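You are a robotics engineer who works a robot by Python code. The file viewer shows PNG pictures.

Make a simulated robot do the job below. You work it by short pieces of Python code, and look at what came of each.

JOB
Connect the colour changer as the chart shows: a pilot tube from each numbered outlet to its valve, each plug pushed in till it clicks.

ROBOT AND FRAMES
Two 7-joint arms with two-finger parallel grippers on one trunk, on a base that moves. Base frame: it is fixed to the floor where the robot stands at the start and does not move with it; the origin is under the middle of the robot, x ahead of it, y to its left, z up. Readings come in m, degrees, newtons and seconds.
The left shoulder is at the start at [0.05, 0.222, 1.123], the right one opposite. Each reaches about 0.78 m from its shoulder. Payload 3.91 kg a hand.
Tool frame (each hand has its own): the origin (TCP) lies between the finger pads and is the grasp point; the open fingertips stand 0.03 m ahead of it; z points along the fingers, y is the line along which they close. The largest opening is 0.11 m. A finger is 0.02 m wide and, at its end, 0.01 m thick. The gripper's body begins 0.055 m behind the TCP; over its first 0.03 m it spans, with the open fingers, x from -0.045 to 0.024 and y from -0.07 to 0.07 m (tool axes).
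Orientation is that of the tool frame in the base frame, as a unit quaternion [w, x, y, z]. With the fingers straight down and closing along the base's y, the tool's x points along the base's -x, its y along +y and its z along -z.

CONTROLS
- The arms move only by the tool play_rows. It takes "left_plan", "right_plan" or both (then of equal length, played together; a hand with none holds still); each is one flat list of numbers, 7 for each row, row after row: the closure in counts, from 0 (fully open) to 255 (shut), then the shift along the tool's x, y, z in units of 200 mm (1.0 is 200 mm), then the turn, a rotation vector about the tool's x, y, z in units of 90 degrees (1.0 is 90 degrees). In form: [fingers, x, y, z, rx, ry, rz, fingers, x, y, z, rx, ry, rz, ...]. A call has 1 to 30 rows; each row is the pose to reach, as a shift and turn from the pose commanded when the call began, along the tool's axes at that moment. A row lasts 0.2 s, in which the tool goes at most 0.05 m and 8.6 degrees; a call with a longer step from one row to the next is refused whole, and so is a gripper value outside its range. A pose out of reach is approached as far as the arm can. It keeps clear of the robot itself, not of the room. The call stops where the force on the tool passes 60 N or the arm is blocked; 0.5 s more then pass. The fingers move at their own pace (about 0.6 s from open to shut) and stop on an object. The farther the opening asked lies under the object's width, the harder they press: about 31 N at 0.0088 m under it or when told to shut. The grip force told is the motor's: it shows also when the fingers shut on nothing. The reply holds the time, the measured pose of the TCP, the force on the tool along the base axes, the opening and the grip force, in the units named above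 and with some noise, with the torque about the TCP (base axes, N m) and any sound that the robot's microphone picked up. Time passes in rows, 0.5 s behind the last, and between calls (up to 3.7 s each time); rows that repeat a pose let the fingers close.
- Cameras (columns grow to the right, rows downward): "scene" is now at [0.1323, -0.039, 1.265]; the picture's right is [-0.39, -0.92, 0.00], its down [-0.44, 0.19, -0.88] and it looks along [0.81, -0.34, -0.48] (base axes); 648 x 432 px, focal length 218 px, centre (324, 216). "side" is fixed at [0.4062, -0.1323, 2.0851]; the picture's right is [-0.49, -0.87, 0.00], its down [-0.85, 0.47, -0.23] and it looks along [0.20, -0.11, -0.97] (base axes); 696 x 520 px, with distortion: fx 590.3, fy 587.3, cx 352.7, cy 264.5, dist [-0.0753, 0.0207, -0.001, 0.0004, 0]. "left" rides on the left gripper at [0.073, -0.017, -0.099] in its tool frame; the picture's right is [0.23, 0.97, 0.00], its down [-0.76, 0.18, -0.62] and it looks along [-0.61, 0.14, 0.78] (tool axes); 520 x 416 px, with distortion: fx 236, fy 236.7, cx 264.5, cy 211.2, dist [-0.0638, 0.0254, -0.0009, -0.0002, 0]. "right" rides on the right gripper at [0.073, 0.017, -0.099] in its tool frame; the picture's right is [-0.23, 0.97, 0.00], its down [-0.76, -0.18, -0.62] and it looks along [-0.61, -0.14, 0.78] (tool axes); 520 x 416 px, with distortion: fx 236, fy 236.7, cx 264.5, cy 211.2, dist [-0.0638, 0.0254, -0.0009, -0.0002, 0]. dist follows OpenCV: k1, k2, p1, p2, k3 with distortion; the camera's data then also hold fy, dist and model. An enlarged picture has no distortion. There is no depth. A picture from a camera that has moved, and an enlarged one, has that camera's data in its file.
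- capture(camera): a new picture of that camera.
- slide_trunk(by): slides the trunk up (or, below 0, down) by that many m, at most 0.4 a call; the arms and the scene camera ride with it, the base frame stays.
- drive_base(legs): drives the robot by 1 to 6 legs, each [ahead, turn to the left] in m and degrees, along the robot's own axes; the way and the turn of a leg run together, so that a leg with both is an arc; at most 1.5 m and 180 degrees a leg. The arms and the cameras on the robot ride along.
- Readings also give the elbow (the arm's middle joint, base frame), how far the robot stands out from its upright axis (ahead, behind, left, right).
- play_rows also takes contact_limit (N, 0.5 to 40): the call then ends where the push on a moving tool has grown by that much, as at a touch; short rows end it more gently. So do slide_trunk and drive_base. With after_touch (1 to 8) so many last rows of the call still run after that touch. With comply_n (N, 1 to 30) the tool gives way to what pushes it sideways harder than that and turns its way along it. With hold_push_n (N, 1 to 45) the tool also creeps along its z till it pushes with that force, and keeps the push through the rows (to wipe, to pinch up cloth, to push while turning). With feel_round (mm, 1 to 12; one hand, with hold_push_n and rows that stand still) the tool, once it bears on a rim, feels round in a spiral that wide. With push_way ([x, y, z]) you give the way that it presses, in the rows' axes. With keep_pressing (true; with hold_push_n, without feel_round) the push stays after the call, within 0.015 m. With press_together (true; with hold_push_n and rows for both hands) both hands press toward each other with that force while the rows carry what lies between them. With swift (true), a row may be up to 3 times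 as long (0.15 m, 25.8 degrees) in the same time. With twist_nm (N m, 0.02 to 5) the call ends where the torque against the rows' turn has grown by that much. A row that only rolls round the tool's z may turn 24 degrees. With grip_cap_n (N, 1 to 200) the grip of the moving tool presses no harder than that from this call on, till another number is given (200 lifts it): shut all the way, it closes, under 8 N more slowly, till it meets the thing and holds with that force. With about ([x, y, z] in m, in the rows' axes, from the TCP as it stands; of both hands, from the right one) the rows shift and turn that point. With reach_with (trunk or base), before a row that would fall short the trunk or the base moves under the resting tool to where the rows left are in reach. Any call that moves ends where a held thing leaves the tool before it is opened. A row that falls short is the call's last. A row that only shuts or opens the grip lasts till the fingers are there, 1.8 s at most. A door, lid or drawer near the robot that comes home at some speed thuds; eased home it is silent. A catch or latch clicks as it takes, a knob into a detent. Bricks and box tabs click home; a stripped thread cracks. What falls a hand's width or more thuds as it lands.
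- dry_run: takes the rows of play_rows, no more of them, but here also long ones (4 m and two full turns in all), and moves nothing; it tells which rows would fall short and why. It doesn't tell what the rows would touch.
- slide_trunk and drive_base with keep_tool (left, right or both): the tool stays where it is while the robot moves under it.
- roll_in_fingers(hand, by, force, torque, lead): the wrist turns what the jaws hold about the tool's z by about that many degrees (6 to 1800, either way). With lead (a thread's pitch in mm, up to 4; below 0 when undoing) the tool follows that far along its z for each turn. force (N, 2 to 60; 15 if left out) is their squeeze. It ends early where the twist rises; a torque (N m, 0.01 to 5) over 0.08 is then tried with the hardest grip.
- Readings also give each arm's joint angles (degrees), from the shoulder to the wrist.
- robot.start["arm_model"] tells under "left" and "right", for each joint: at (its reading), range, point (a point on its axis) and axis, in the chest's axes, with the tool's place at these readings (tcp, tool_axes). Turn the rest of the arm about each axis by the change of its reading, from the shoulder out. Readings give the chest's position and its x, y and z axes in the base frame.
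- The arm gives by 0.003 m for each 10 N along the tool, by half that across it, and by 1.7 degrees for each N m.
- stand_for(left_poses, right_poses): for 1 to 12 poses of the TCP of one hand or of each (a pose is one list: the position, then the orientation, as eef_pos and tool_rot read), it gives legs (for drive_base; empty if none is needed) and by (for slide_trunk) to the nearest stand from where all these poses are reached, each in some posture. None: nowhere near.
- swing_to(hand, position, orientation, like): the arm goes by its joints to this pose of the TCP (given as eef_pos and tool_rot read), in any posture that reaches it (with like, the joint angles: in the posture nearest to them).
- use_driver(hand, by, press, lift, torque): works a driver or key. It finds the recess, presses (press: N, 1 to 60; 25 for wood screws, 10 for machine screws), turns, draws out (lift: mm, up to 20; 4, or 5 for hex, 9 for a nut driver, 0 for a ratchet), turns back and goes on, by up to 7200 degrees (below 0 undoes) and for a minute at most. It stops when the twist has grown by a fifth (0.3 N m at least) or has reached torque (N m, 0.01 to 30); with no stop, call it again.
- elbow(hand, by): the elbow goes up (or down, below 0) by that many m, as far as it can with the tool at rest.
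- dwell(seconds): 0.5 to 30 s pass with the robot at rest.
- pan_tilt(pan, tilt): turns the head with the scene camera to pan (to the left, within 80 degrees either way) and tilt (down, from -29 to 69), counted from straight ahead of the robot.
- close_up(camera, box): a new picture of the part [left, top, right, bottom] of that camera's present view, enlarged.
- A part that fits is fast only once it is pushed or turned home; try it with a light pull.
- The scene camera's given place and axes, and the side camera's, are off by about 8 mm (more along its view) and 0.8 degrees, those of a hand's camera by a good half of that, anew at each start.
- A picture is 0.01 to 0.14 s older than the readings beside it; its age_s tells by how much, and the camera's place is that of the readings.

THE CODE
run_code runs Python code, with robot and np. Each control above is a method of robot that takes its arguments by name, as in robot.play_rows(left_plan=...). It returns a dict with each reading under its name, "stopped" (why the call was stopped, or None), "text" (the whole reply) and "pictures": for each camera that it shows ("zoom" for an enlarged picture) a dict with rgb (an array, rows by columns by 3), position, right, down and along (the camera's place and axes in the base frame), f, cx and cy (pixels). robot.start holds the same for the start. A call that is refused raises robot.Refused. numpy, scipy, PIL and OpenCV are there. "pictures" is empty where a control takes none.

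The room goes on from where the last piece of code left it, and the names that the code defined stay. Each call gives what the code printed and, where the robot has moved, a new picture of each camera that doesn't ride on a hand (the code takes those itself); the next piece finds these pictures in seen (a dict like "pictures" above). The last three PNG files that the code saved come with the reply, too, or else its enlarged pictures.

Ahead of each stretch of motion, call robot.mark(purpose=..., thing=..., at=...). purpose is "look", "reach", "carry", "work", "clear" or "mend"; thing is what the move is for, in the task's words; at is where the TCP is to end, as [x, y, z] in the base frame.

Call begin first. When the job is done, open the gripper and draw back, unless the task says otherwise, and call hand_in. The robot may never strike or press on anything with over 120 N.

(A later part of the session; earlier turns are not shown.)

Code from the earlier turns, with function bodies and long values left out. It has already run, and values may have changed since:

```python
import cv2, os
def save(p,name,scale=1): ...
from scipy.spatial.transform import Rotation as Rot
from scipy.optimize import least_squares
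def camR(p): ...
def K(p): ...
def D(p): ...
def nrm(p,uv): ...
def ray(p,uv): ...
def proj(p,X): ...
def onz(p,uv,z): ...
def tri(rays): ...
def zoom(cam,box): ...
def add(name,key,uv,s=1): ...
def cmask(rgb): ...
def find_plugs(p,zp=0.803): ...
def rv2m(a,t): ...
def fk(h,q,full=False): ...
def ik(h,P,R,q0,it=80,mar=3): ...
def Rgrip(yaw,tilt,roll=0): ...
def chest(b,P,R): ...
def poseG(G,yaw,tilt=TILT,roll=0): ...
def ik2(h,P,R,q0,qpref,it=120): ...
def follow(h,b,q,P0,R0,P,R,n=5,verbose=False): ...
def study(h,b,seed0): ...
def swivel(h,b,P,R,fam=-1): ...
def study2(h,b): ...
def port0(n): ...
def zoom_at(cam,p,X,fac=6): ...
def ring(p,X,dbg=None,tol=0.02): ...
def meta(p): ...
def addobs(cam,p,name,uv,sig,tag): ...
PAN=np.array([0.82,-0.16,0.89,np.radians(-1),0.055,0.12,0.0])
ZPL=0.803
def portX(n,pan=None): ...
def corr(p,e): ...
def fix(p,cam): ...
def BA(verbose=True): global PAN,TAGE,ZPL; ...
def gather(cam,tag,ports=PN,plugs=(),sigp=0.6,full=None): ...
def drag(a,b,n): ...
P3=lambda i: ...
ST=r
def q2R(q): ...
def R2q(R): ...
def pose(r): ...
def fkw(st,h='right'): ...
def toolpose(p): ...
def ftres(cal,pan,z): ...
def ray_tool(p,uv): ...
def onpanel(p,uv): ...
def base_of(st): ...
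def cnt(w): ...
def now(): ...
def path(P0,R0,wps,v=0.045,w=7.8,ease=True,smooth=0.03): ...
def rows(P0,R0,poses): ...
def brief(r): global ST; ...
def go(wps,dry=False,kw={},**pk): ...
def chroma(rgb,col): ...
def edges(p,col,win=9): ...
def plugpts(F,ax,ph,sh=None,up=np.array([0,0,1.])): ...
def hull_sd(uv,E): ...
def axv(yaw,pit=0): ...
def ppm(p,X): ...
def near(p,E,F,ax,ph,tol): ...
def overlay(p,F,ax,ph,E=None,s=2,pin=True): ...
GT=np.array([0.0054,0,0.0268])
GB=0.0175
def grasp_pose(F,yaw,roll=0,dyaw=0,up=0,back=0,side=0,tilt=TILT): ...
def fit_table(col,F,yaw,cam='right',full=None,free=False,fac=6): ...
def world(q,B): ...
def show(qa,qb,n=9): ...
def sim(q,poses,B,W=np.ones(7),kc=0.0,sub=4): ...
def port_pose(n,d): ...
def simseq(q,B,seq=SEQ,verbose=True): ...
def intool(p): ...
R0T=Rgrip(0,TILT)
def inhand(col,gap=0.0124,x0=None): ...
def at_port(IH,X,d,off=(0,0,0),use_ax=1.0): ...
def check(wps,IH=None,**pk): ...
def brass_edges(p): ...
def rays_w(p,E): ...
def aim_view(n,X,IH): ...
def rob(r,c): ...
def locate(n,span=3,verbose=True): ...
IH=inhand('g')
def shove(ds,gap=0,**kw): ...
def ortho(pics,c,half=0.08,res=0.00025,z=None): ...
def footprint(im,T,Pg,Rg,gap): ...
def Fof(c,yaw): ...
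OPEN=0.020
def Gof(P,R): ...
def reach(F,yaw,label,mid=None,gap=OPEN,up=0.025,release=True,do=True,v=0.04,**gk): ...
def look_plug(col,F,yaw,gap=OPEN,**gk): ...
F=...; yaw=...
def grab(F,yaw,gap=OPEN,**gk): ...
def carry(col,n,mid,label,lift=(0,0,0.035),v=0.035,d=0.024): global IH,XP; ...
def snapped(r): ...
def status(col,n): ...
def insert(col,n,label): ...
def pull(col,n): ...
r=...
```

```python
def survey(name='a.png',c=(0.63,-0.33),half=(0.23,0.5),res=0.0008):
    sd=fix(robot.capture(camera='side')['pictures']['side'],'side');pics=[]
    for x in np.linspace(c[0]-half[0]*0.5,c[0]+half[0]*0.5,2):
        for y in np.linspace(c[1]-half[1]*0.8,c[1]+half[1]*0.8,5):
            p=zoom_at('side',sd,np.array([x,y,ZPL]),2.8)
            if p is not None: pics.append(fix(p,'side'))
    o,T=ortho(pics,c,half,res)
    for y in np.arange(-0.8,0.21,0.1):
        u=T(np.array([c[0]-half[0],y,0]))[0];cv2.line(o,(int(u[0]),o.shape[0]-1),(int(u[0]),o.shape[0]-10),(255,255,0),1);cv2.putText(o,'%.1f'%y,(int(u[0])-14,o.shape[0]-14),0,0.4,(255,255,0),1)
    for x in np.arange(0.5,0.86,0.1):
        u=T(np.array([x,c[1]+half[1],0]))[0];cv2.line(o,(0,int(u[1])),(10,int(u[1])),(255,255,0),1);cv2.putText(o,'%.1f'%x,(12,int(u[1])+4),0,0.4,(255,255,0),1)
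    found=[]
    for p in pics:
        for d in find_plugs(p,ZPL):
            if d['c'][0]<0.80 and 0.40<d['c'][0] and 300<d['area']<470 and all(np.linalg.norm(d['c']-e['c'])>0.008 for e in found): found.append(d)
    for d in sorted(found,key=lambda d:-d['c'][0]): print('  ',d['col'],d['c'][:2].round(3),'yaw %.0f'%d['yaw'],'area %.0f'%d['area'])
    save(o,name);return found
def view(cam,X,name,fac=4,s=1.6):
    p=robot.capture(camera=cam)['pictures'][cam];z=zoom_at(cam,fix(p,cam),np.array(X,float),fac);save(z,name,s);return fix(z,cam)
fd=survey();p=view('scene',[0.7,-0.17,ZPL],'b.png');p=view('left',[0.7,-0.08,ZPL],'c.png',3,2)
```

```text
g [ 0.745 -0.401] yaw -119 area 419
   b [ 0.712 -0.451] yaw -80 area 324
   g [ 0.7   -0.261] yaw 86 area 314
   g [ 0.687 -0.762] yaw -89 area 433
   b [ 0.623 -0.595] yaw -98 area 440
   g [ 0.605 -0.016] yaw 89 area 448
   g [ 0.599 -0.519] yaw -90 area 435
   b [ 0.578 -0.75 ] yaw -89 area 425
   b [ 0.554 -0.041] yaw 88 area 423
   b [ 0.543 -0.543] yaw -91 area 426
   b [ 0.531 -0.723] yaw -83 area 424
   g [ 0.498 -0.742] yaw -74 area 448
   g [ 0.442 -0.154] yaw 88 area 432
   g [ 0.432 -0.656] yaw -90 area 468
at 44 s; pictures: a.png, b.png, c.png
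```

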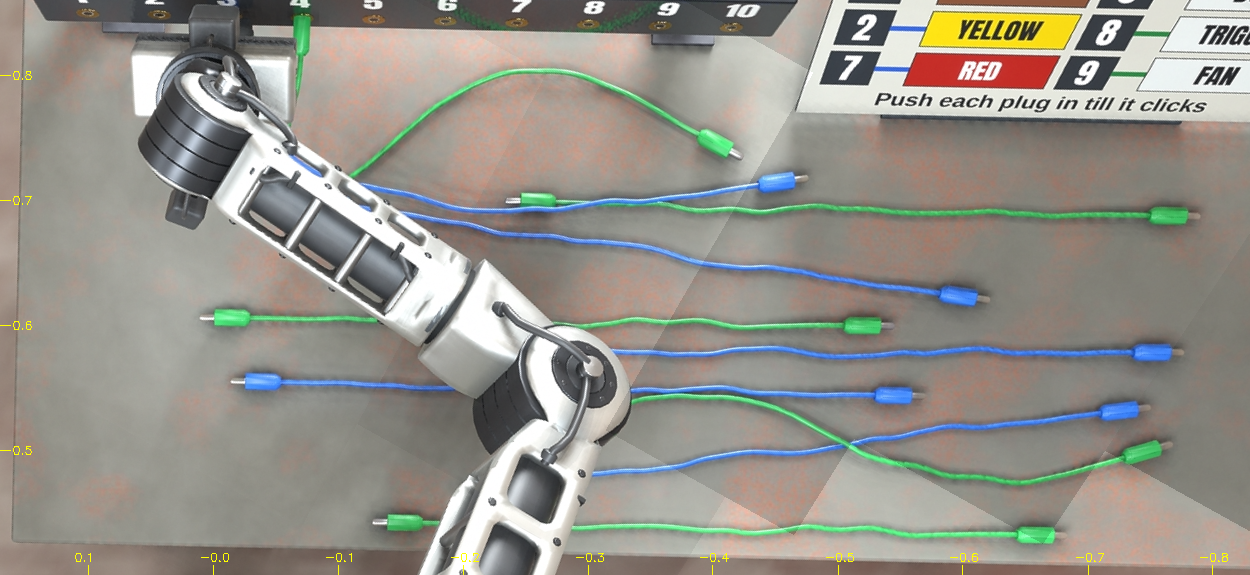

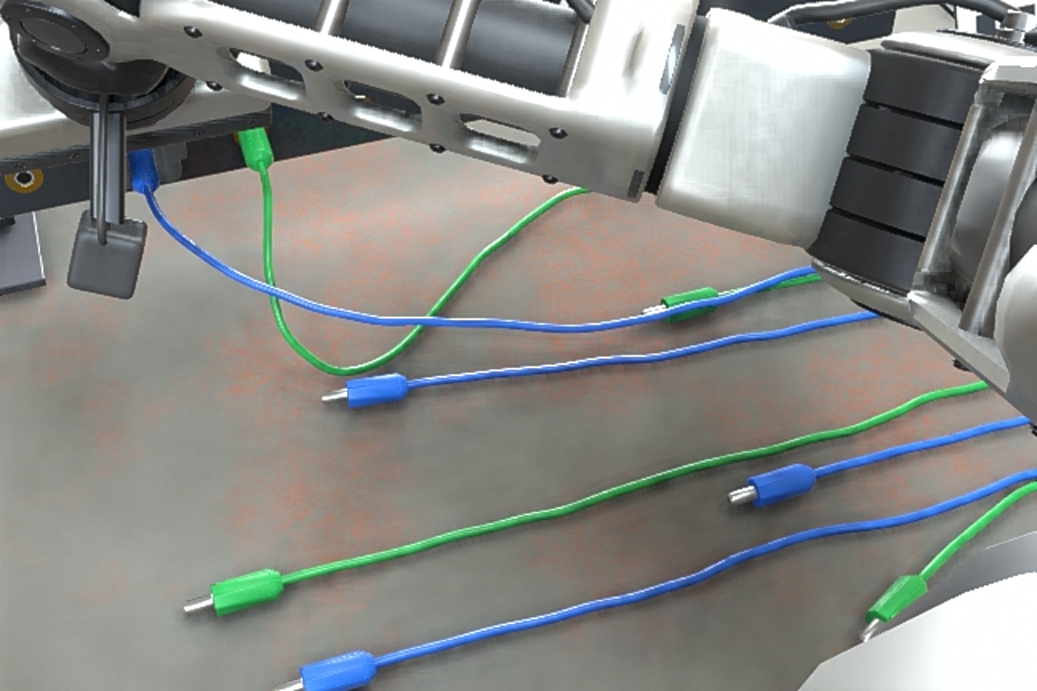

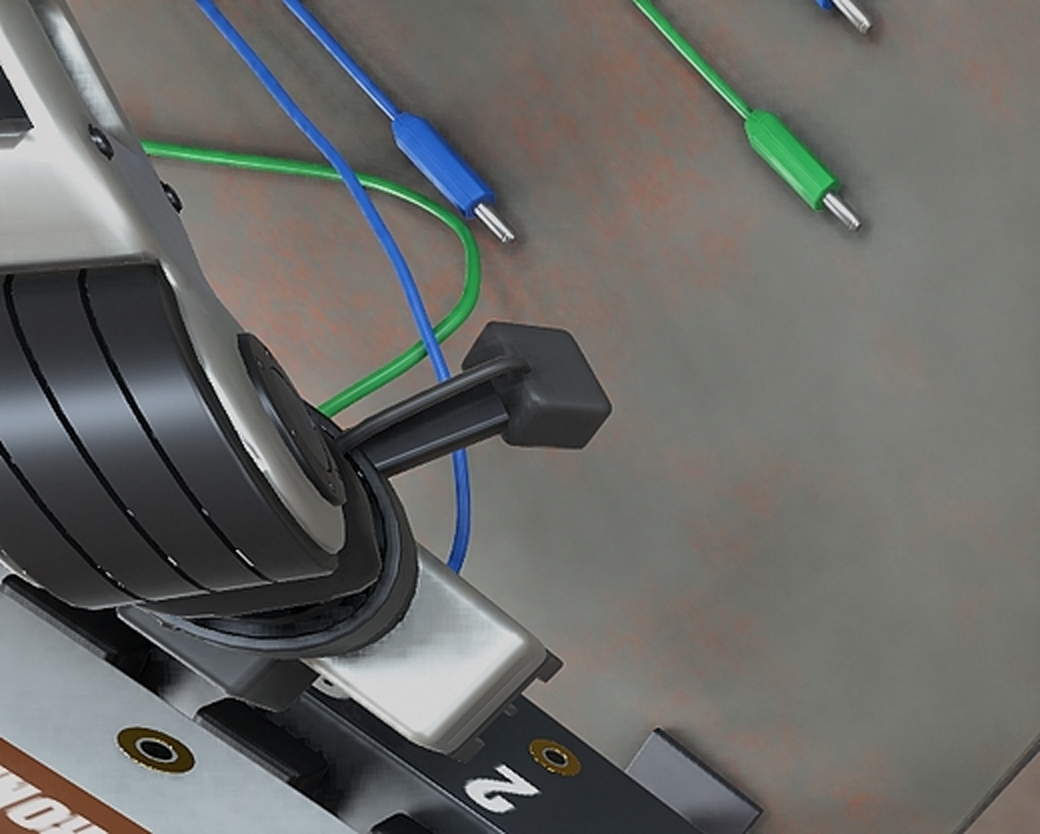

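```python
B=base_of(ST);q0=np.array(ST['right_joint angles'])
for x in (0.5,0.58,0.66,0.745):
    for y in (-0.25,-0.33,-0.41,-0.5):
        row=[]
        for yw in (-90,-105,-120):
            P,R,_=world(q0,B);Pg,Rg=poseG([x,y,ZPL],yw);mid=poseG([min(0.70,x+0.05),(P[1]+y)/2-0.05,0.93],yw/3)
            q,e,m=sim(q0,path(P,R,[(*mid,0),(Pg+[0,0,.04],Rg,0),(Pg,Rg,0)]),B,kc=0.5,sub=1)
            row.append('%s e%.3f'%(q.round().astype(int)[[0,1,2,5,6]],np.linalg.norm(world(q,B)[0]-Pg)+0.25*Rot.from_matrix(world(q,B)[1]@Rg.T).magnitude()))
        print(x,y,*row)
```

```text
0.5 -0.25 [ -32   67   -3 -111  162] e0.000 [ -28   65   -2 -114  171] e0.000 [ -32   57   12 -114  168] e0.044
0.5 -0.33 [ 29 100 -84 -78 171] e0.000 [  80  101 -125  -87  172] e0.000 [ -51   61   26 -108  166] e0.000
0.5 -0.41 [  3 110 -73 -56 171] e0.000 [  4 108 -70 -58 171] e0.000 [  0 108 -64 -59 172] e0.000
0.5 -0.5 [  5 112 -85 -39 165] e0.000 [-53  95 -17 -58 146] e0.120 [ -4 110 -73 -45 156] e0.000
0.58 -0.25 [ -14   66   -9 -111  150] e0.000 [  -6   67  -15 -112  162] e0.000 [  -2   66  -15 -114  171] e0.000
0.58 -0.33 [-18  91  -7 -89 105] e0.222 [ -4  93 -38 -83 164] e0.000 [ -28   67   11 -109  159] e0.000
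0.58 -0.41 [-22 111 -44 -52 160] e0.000 [-28  92  -6 -87 105] e0.255 [  1  99 -51 -72 159] e0.000
0.58 -0.5 [-23  91  -6 -90 100] e0.310 [  3 104 -67 -52 143] e0.000 [  5 100 -64 -61 144] e0.000
0.66 -0.25 [   5   61  -17 -110  136] e0.000 [  18   65  -31 -110  150] e0.000 [  27   65  -40 -110  161] e0.000
0.66 -0.33 [ -9  79 -17 -91 139] e0.000 [  -5   59    2 -110  133] e0.000 [   4   63   -9 -111  146] e0.000
0.66 -0.41 [ -3  95 -41 -69 138] e0.000 [-23  81  -4 -86 137] e0.000 [  1  79 -25 -92 143] e0.000
0.66 -0.5 [-17 100 -42 -50 128] e0.000 [-36  74  16 -82 121] e0.000 [  6  83 -39 -80 130] e0.000
0.745 -0.25 [  24   51  -19 -107  119] e0.000 [  34   50  -27 -109  130] e0.000 [  45   50  -40 -108  141] e0.000
0.745 -0.33 [ 16  61 -18 -98 116] e0.000 [  25   55  -16 -104  121] e0.000 [  36   52  -19 -106  127] e0.000
0.745 -0.41 [ 10  70 -19 -86 112] e0.000 [-65 113   4 -58 128] e0.047 [ 39  56 -23 -95 118] e0.000
0.745 -0.5 [  8  71 -16 -75  99] e0.000 [ 31  62 -17 -81  99] e0.000 [ 49  59 -29 -79 106] e0.023
at 44 s; pictures: none, as the robot has not moved
```

```python
F,yaw,im=fit_table('b',Fof(P3(6),81),81,cam='left',free=True)
F2,yaw2,im=fit_table('b',F,yaw,cam='scene',free=True)
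outs=[]
for cam,FF in(('left',F),('scene',F2)):
    p=view(cam,FF,'x.png',5);o,T=ortho([p],FF-[0,0.02,0],0.06,res=0.0002,z=FF[2]-0.004);footprint(o,T,*grasp_pose(FF,yaw),OPEN);outs.append(o)
os.remove('x.png');save(np.concatenate(outs,1),'a.png')
```

```text
fit left F [ 0.6975 -0.0832  0.8249] yaw 81.5 pitch -1.0 roll 2.1 n 217 rms 0.37
  fit scene F [ 0.698  -0.0842  0.8249] yaw 82.1 pitch 0.3 roll -6.1 n 137 rms 0.33
at 44 s; pictures: a.png
```

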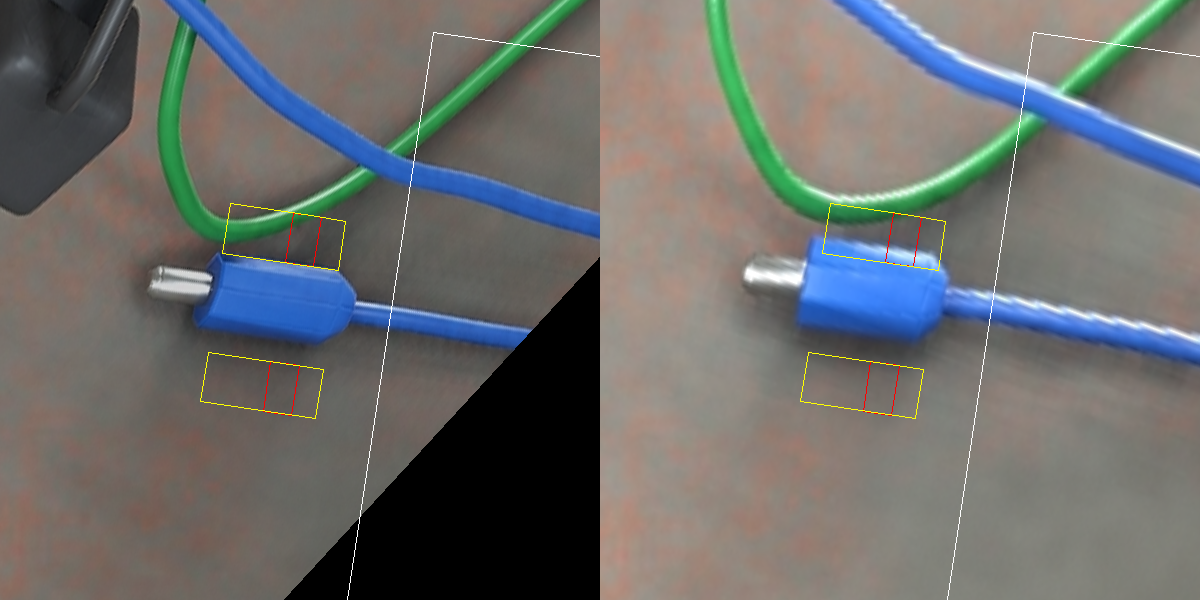

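```python
r=reach(F,yaw,'blue pilot tube, left plug (for outlet 2)',mid=[([0.715,-0.065,0.92],48)],back=0.012,side=0.0015)
if r: F,yaw=look_plug('b',F,yaw,side=0.0015)
```

```text
check rows 14 panel clear [11 27 37 42 49 56 64 72 73 71 70 70 71 71] zmin 0.845 q end [  1  88 -30  94 123 -39 -67] margin 28 e 0.000 | every row is in reach
t 44.2 stop None F [-0.3, -0.5, 0.4] gap 0.0206 grip 0.1 q [ 33  49 -31  94  27 -82  59] chest z 1.1932 ['right_mean force: [1.11, -0.23, 0.01]', "right joints allow a turn about the tool's z of: [180.0, -250.0]"]
t 47.5 stop None F [0.1, -0.8, -0.1] gap 0.0205 grip 0.2 q [ -2  88 -28  94 123 -38 -67] chest z 1.1933 ["right joints allow a turn about the tool's z of: [230.0, -110.0]"]
   err mm [ 0.1  0.3 -0. ] [ 0.1  -0.16 -0.28]
  fit right F [ 0.6925 -0.1083  0.8381] yaw 80.0 pitch -12.4 roll -9.1 n 423 rms 2.93
at 49 s; pictures: scene, side, a.png, b.png
```

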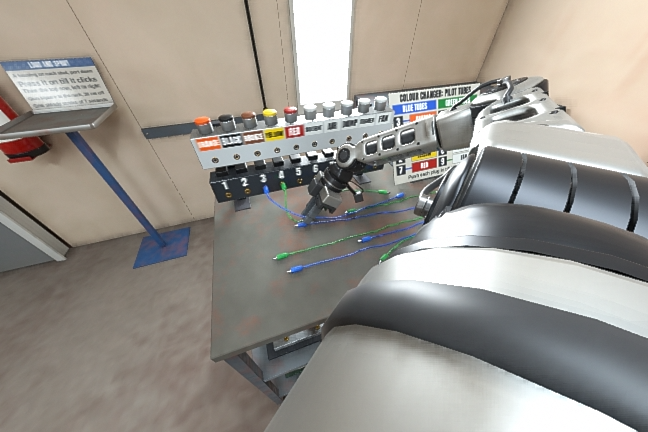

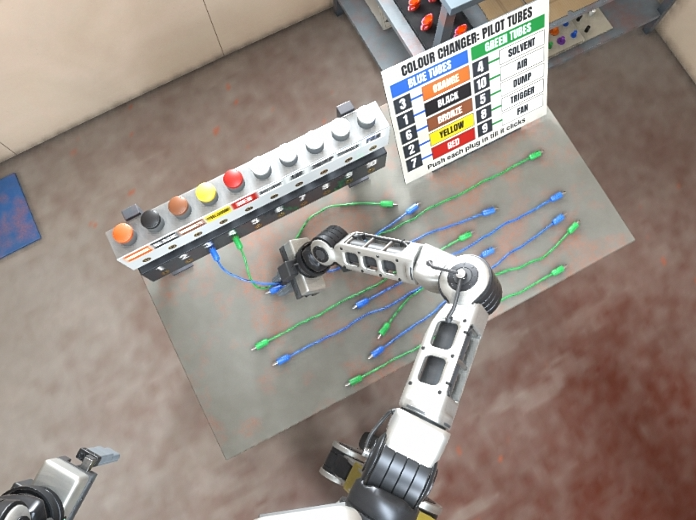

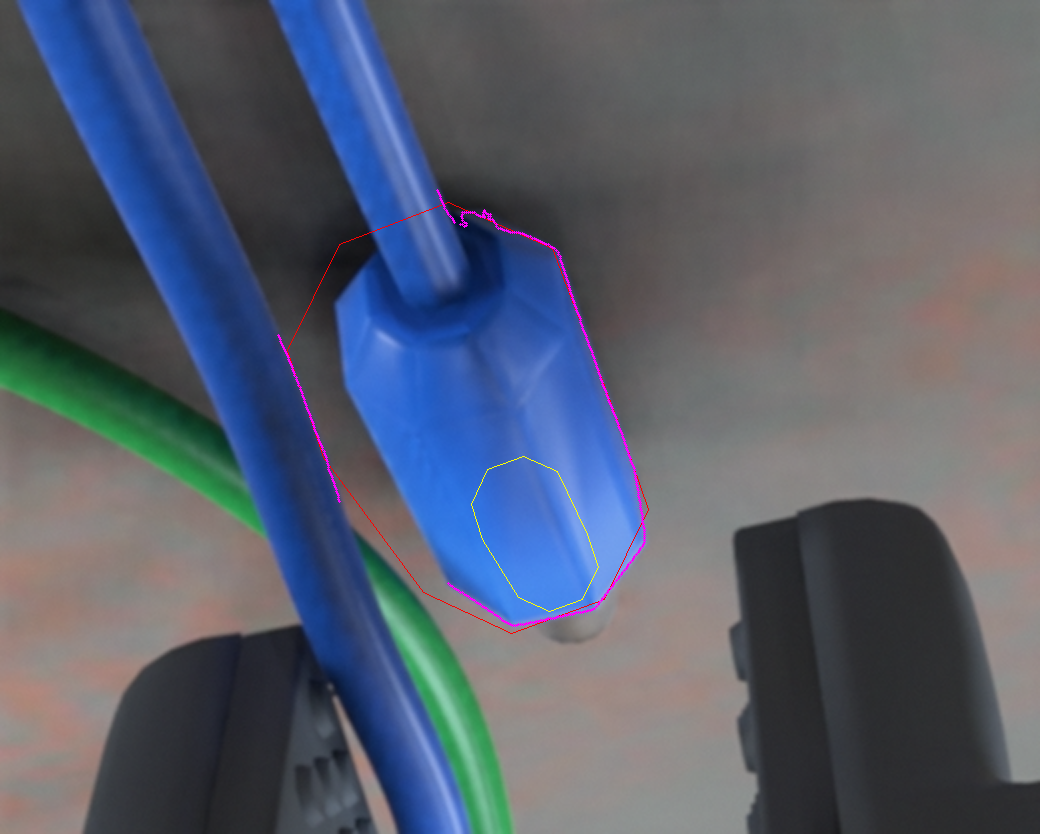

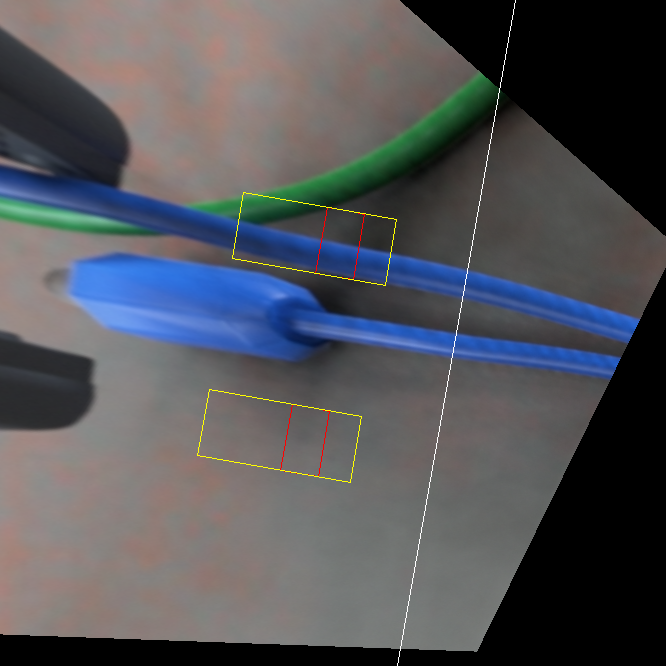

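```python
P,R,pc=now();G=Gof(P,R)
ps_=view('scene',G-[0,0,0.01],'a.png',6,2);pl_=view('left',G-[0,0,0.01],'b.png',5,2);save(pc,'c.png',2)
print(G)
```

```text
[ 0.692  -0.1118  0.8499]
at 50 s; pictures: a.png, b.png, c.png
```

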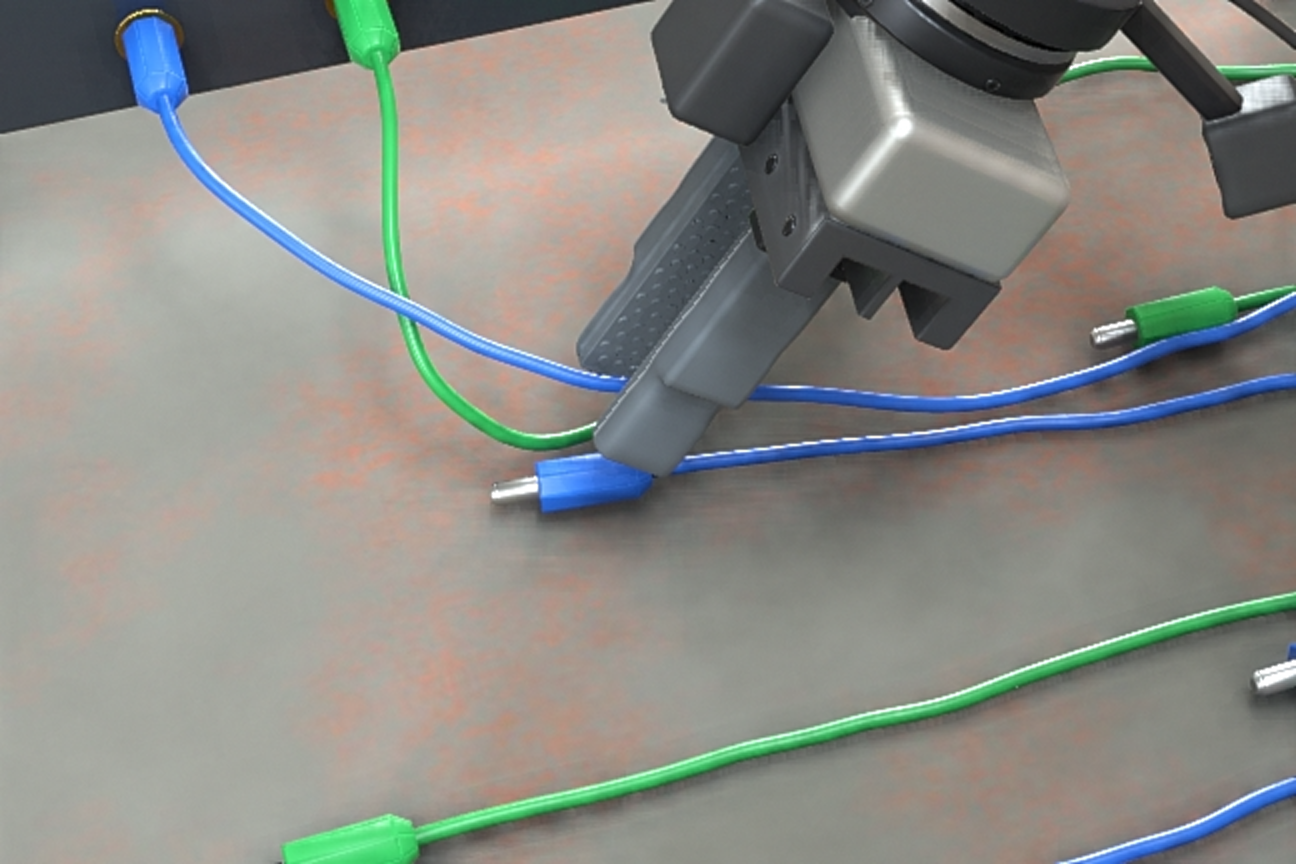

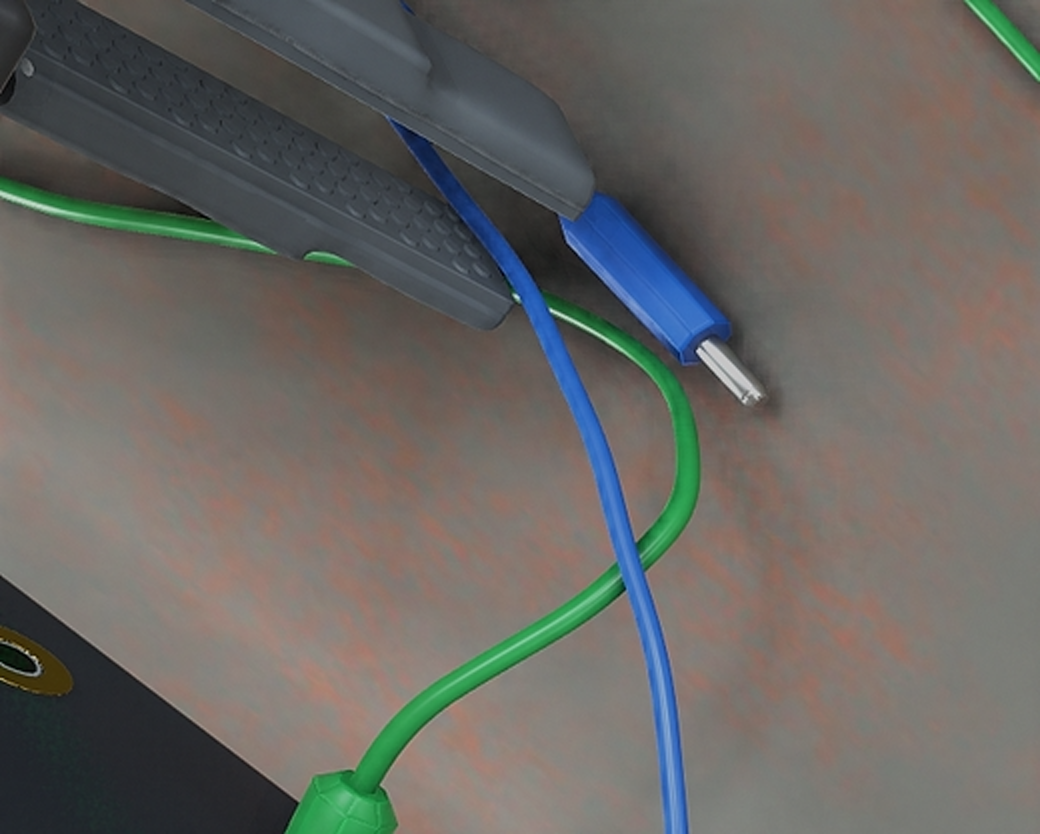

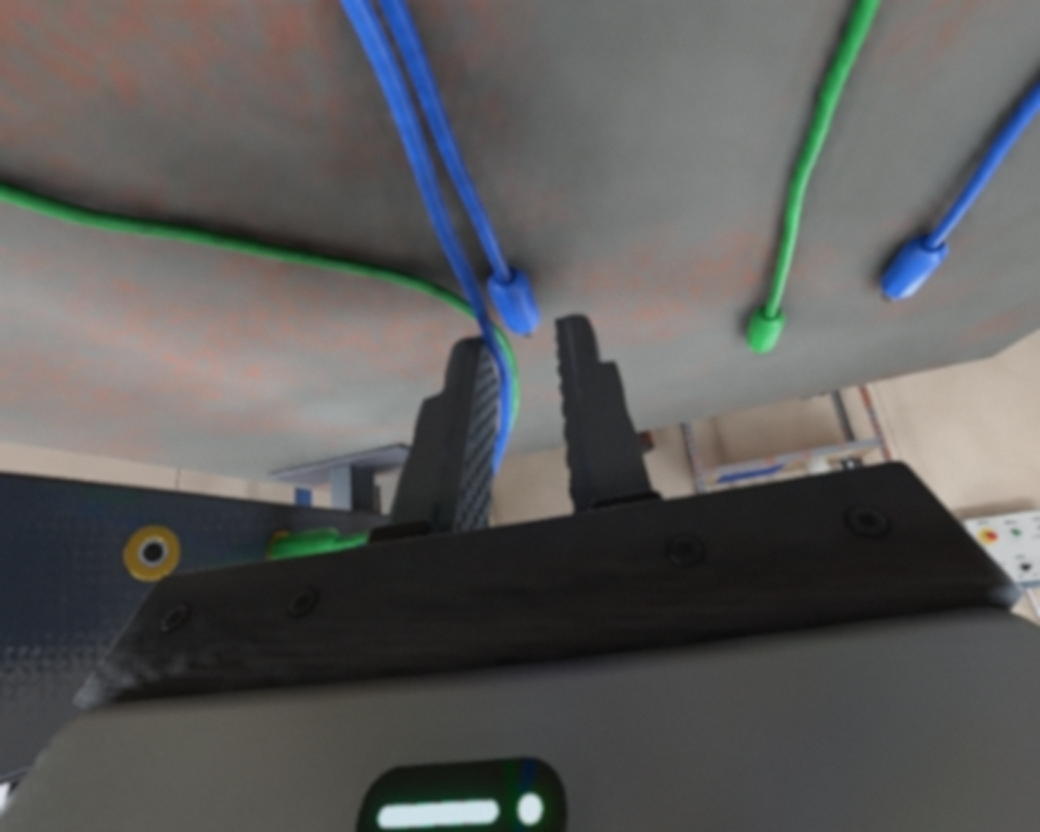

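```python
def curve3d(pa,A,pb,Bc,s=2):
    Bc=np.array(Bc,float);t=np.r_[0,np.cumsum(np.linalg.norm(np.diff(Bc,axis=0),axis=1))];tt=np.linspace(0,t[-1],200);Bd=np.c_[np.interp(tt,t,Bc[:,0]),np.interp(tt,t,Bc[:,1])]
    out=[]
    for a in A:
        ra=ray(pa,(np.array(a)+.5)/s-.5);c=[tri([ra,ray(pb,(b+.5)/s-.5)]) for b in Bd];k=int(np.argmin([x[1][0] for x in c]));out.append((c[k][0],c[k][1][0],k))
    return out
F=np.array([0.6977,-0.0836,0.8249]);yaw=81.7;ax=axv(np.radians(yaw));lf=np.array([-ax[1],ax[0],0])
for X_,e,k in curve3d(ps_,[(400,305),(450,332),(500,355),(560,373),(600,383),(620,385),(770,392),(810,397)],pl_,[(370,85),(400,128),(450,195),(490,245),(520,280),(550,340),(590,430),(615,510),(640,600),(665,720)]):
    print(X_.round(4),'fwd %.1f side %.1f h %.1f'%((X_-F)@ax*1e3,(X_-F)@lf*1e3,(X_[2]-0.8187)*1e3),round(e,4),k)
for pt in([.01,-.0102,.03],[-.01,-.0102,.03]):
    X_=P+R@pt;print('finger fwd %.1f side %.1f h %.1f'%((X_-F)@ax*1e3,(X_-F)@lf*1e3,(X_[2]-0.8187)*1e3))
def fit_table(col,F,yaw,cam='right',full=None,free=False,fac=6):
    full=robot.capture(camera=cam)['pictures'][cam] if full is None else full
    p=fix(zoom_at(cam,fix(full,cam),F-0.012*axv(np.radians(yaw)),fac),cam);E0=edges(p,col);k=ppm(p,F)
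    g=lambda x:(np.r_[x[:2],ZPL+x[3]],axv(x[2],x[4]),x[5])
    w=np.array([1/0.001,1/0.05,1/0.2])*5 if free else np.array([1e6,1e5,1e3])
    x0=np.r_[F[:2],np.radians(yaw),0,0,0];uv=proj(p,plugpts(*g(x0)));Es=E0[::2];cand=[]
    for du in np.arange(-7,7.1,1)*1e-3*k:
        for dv in np.arange(-7,7.1,1)*1e-3*k: cand.append((np.exp(-(hull_sd(uv+[du,dv],Es)/(0.0007*k))**2/2).sum(),du,dv))
    _,du,dv=max(cand);c=F-0.013*g(x0)[1];x=x0.copy();x[:2]+=(onz(p,proj(p,c)[0]+[du,dv],ZPL)-onz(p,proj(p,c)[0],ZPL))[:2]
    for tol in (0.002,0.0012,0.0008,0.0006):
        E=near(p,E0,*g(x),tol)
        x=least_squares(lambda x:np.r_[rob(hull_sd(proj(p,plugpts(*g(x))),E),max(0.7,tol*k/6)),x[3:]*w],x,x_scale=[1e-3,1e-3,.05,1e-3,.05,.05]).x
    rms=np.sqrt(np.mean(hull_sd(proj(p,plugpts(*g(x))),E)**2))
    print('  fit',cam,'F',g(x)[0],'yaw %.1f pitch %.1f roll %.1f n %d rms %.2f'%(np.degrees(x[2]),np.degrees(x[4]),np.degrees(x[5]),len(E),rms))
    global LASTFIT;LASTFIT=dict(pitch=np.degrees(x[4]),roll=np.degrees(x[5]),rms=rms,n=len(E))
    return g(x)[0],np.degrees(x[2]),overlay(p,*g(x),E)
F,yaw,im=fit_table('b',F,yaw,free=True);save(im,'a.png')
```

```text
[ 0.7135 -0.06    0.8803] fwd 25.7 side -12.3 h 61.6 0.0 143
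[ 0.7127 -0.0705  0.8689] fwd 15.1 side -13.0 h 50.2 0.0 127
[ 0.7095 -0.0811  0.8606] fwd 4.2 side -11.4 h 41.9 0.0 108
[ 0.7021 -0.0937  0.857 ] fwd -9.3 side -5.8 h 38.3 0.0 80
[ 0.7004 -0.1029  0.8521] fwd -18.7 side -5.5 h 33.4 0.0001 63
[ 0.7015 -0.108   0.8486] fwd -23.6 side -7.3 h 29.9 0.0001 56
[ 0.7043 -0.1455  0.828 ] fwd -60.3 side -15.4 h 9.3 0.0027 0
[ 0.7148 -0.158   0.8095] fwd -71.2 side -27.7 h -9.2 0.0053 0
finger fwd -30.8 side -8.6 h 26.0
finger fwd -14.4 side -8.7 h 37.5
  fit right F [ 0.6986 -0.0839  0.8255] yaw 82.0 pitch 0.6 roll -0.1 n 463 rms 0.52
at 50 s; pictures: a.png
```

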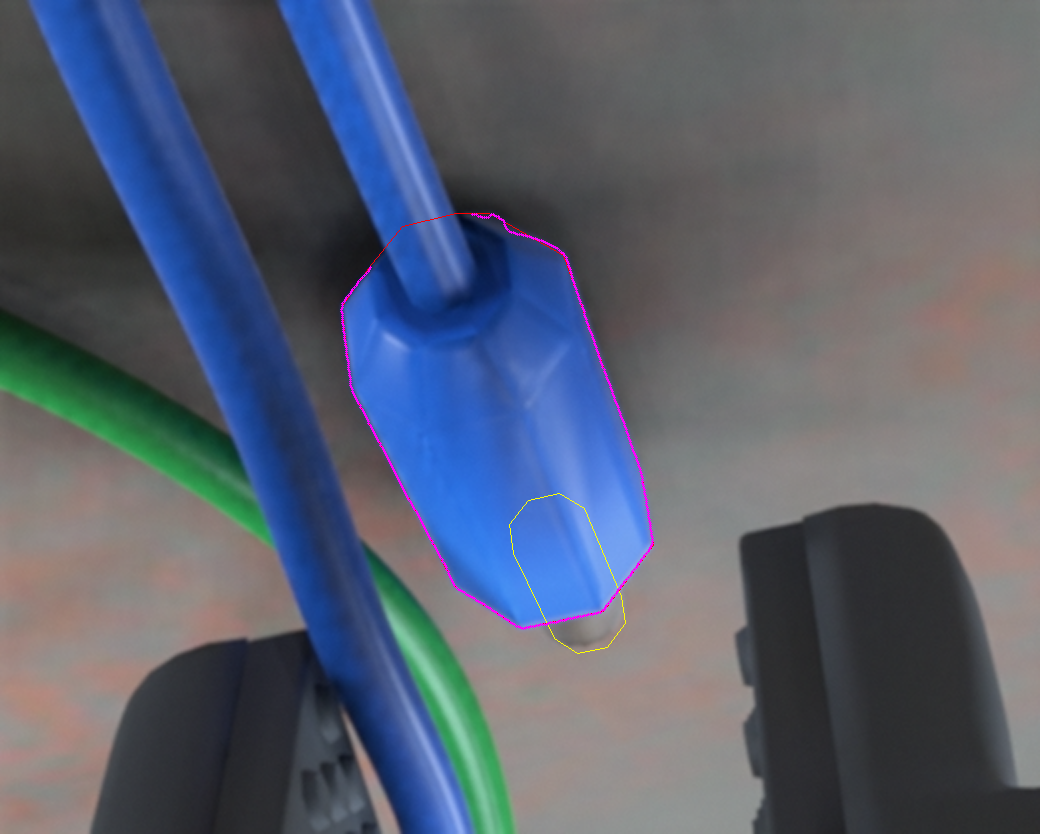

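```python
gp=lambda **k:(*grasp_pose(F,yaw,**k),OPEN)
wps=[gp(up=0.042,back=0.012,side=0.002),gp(up=0.042,back=0.010,side=0.023),gp(up=0.0145,back=0.008,side=0.023),gp(up=0.0145,back=0.008,side=0.0015)]
robot.mark(purpose='mend',thing='tube between the fingers; blue plug for outlet 2',at=[float(x) for x in wps[-1][0]])
r=go(wps,v=0.012)
F,yaw=look_plug('b',F,yaw,side=0.0015);P,R,pc=now();pl_=view('left',Gof(P,R),'c.png',5,2)
```

```text
t 52.3 stop None F [-0.2, -1.1, -0.4] gap 0.0205 grip 0.0 q [  0  85 -28  92 118 -41 -65] chest z 1.1932 ["right joints allow a turn about the tool's z of: [240.0, -110.0]"]
   rows 10 err mm [-0.2 -0.5  1.1] deg [-0.47  0.07  0.25]
  fit right F [ 0.6987 -0.084   0.8255] yaw 82.0 pitch 0.6 roll 0.0 n 473 rms 0.64
at 52 s; pictures: scene, side, a.png, b.png, c.png
```

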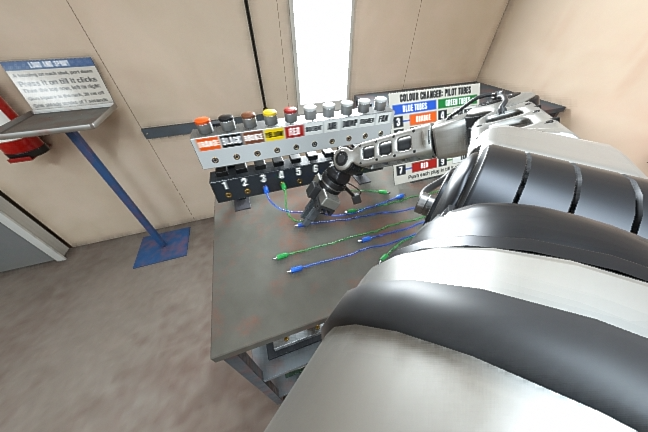

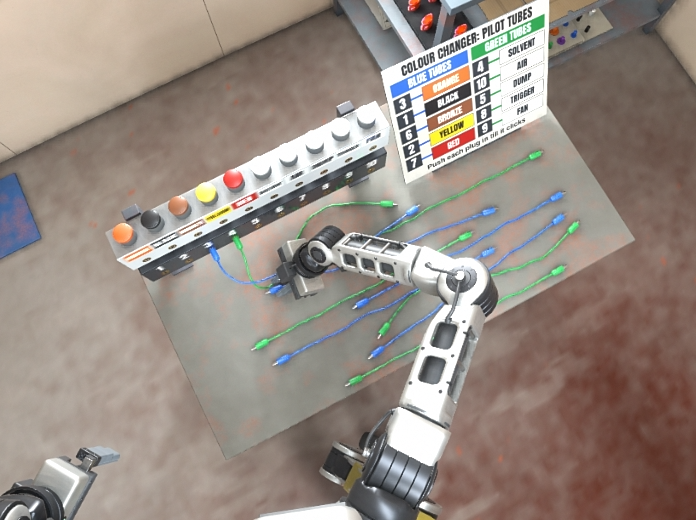

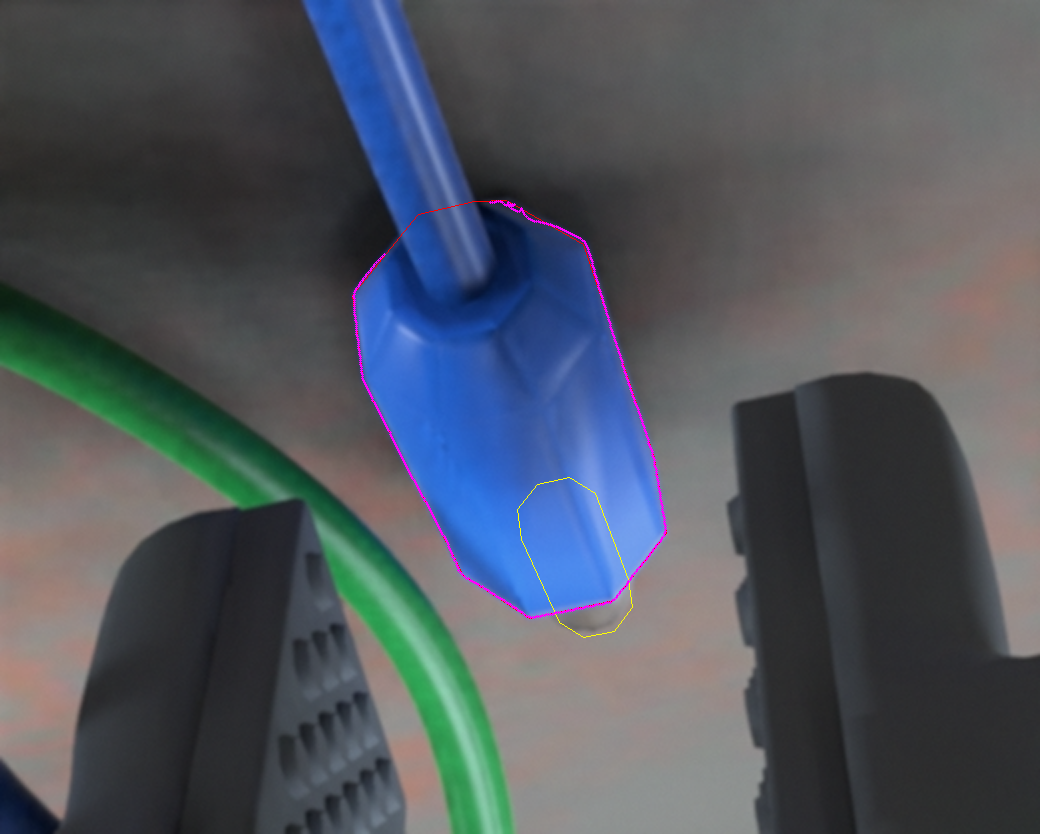

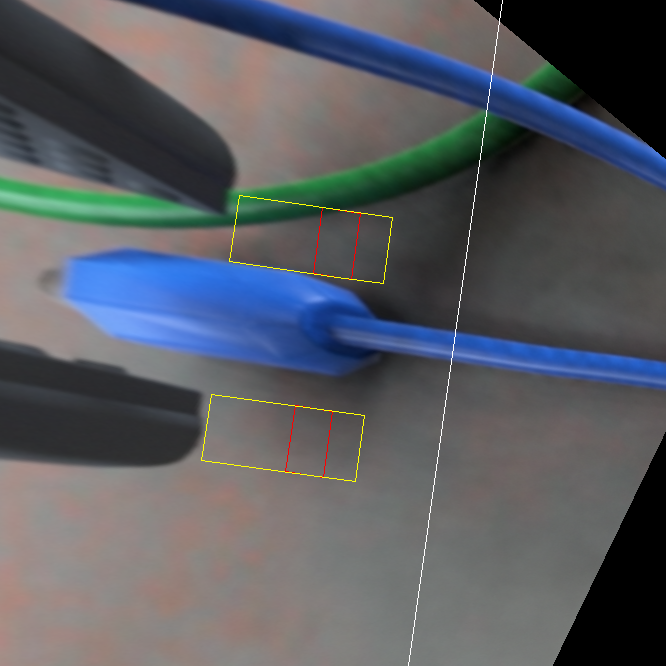

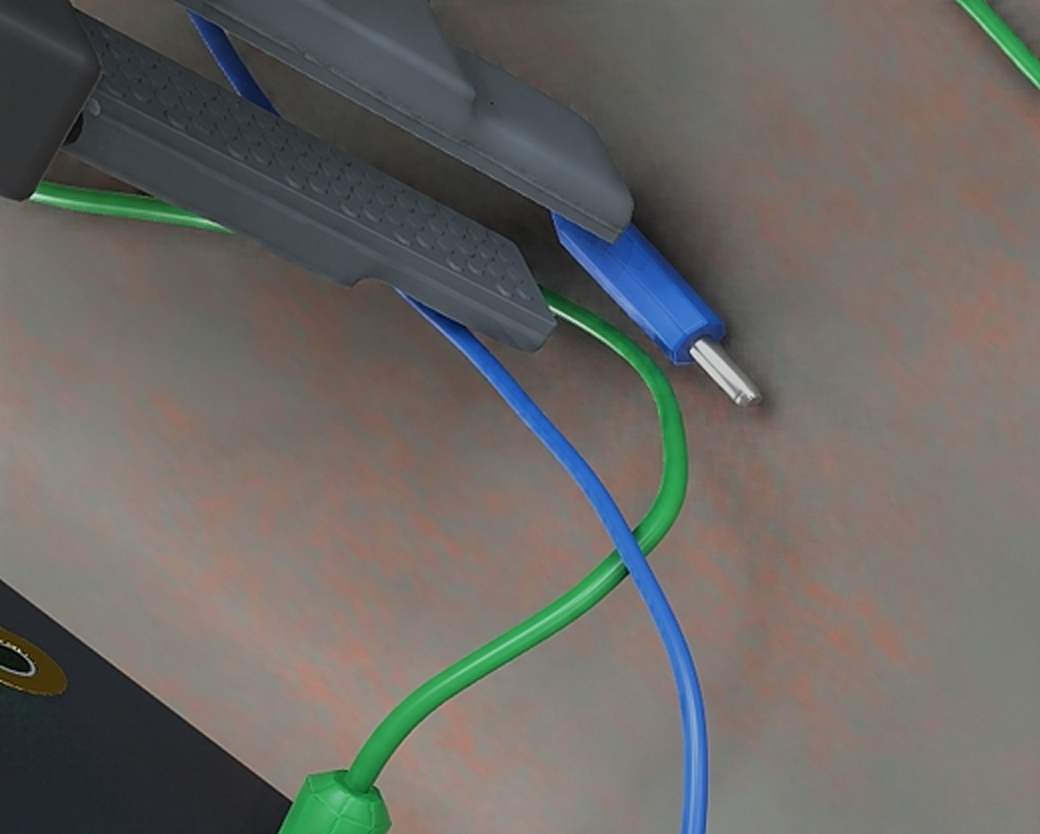

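```python
Pg,Rg=grasp_pose(F,yaw,side=0.001)
robot.mark(purpose='reach',thing='blue pilot tube, left plug (for outlet 2)',at=[float(x) for x in Pg])
P,R,_=now();ps=path(P,R,[gp(up=0.0015,back=0.008,side=0.0015),(Pg,Rg,OPEN)],v=0.008)+[(Pg,Rg,OPEN),(Pg,Rg,0)]
r=brief(robot.play_rows(right_plan=rows(P,R,ps)))
ok=carry('b','O2',[([0.675,-0.04,0.885],60),([0.72,0.025,0.90],20)],'blue pilot tube plug to outlet 2',lift=(-0.022,0.003,0.02))
```

```text
t 54.2 stop None F [0.5, -1.6, 6.2] gap 0.0118 grip 31.4 q [  2  81 -29  90 115 -42 -65] chest z 1.1937 ['right_mean force: [-0.24, -1.61, 5.34]', "right joints allow a turn about the tool's z of: [240.0, -110.0]"]
  in hand: fwd/side/up mm [-0.27 -0.13 -0.99] yaw/pitch/roll [ 1.4 -1.   2.8] score 237 rms 1.13
  check rows 14 panel clear [ 76  88  94  99 103 101 100  93  86  75  54  33  19  12] zmin 0.843 q end [ 36  40 -33  93  19 -88  62] margin 27 e 0.000 | every row is in reach
t 57.5 stop None F [-0.1, 0.5, -0.2] gap 0.0118 grip 31.4 q [ 36  40 -33  93  20 -87  62] chest z 1.1937 ["right joints allow a turn about the tool's z of: [170.0, -260.0]"]
   rows 14 err mm [-0.5  0.  -3.9] deg [0.53 0.58 0.18]
  in hand: fwd/side/up mm [ 1.2  -0.24 -1.83] yaw/pitch/roll [ 1.3 -0.6  2.2] score 239 rms 1.07
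  port O2 offset mm [ 1.28 -1.24 -0.03] pts [('O1', 388, 0.07), ('O2', 165, 0.09), ('O3', 237, 0.09), ('O4', 196, 0.11), ('O5', 288, 0.12)]
  tip to port: along -12.64 lat 1.35 up -4.88 mm; axis yaw 0.0 pitch -0.2
at 57 s; pictures: scene, side, c.png, a.png, b.png
```

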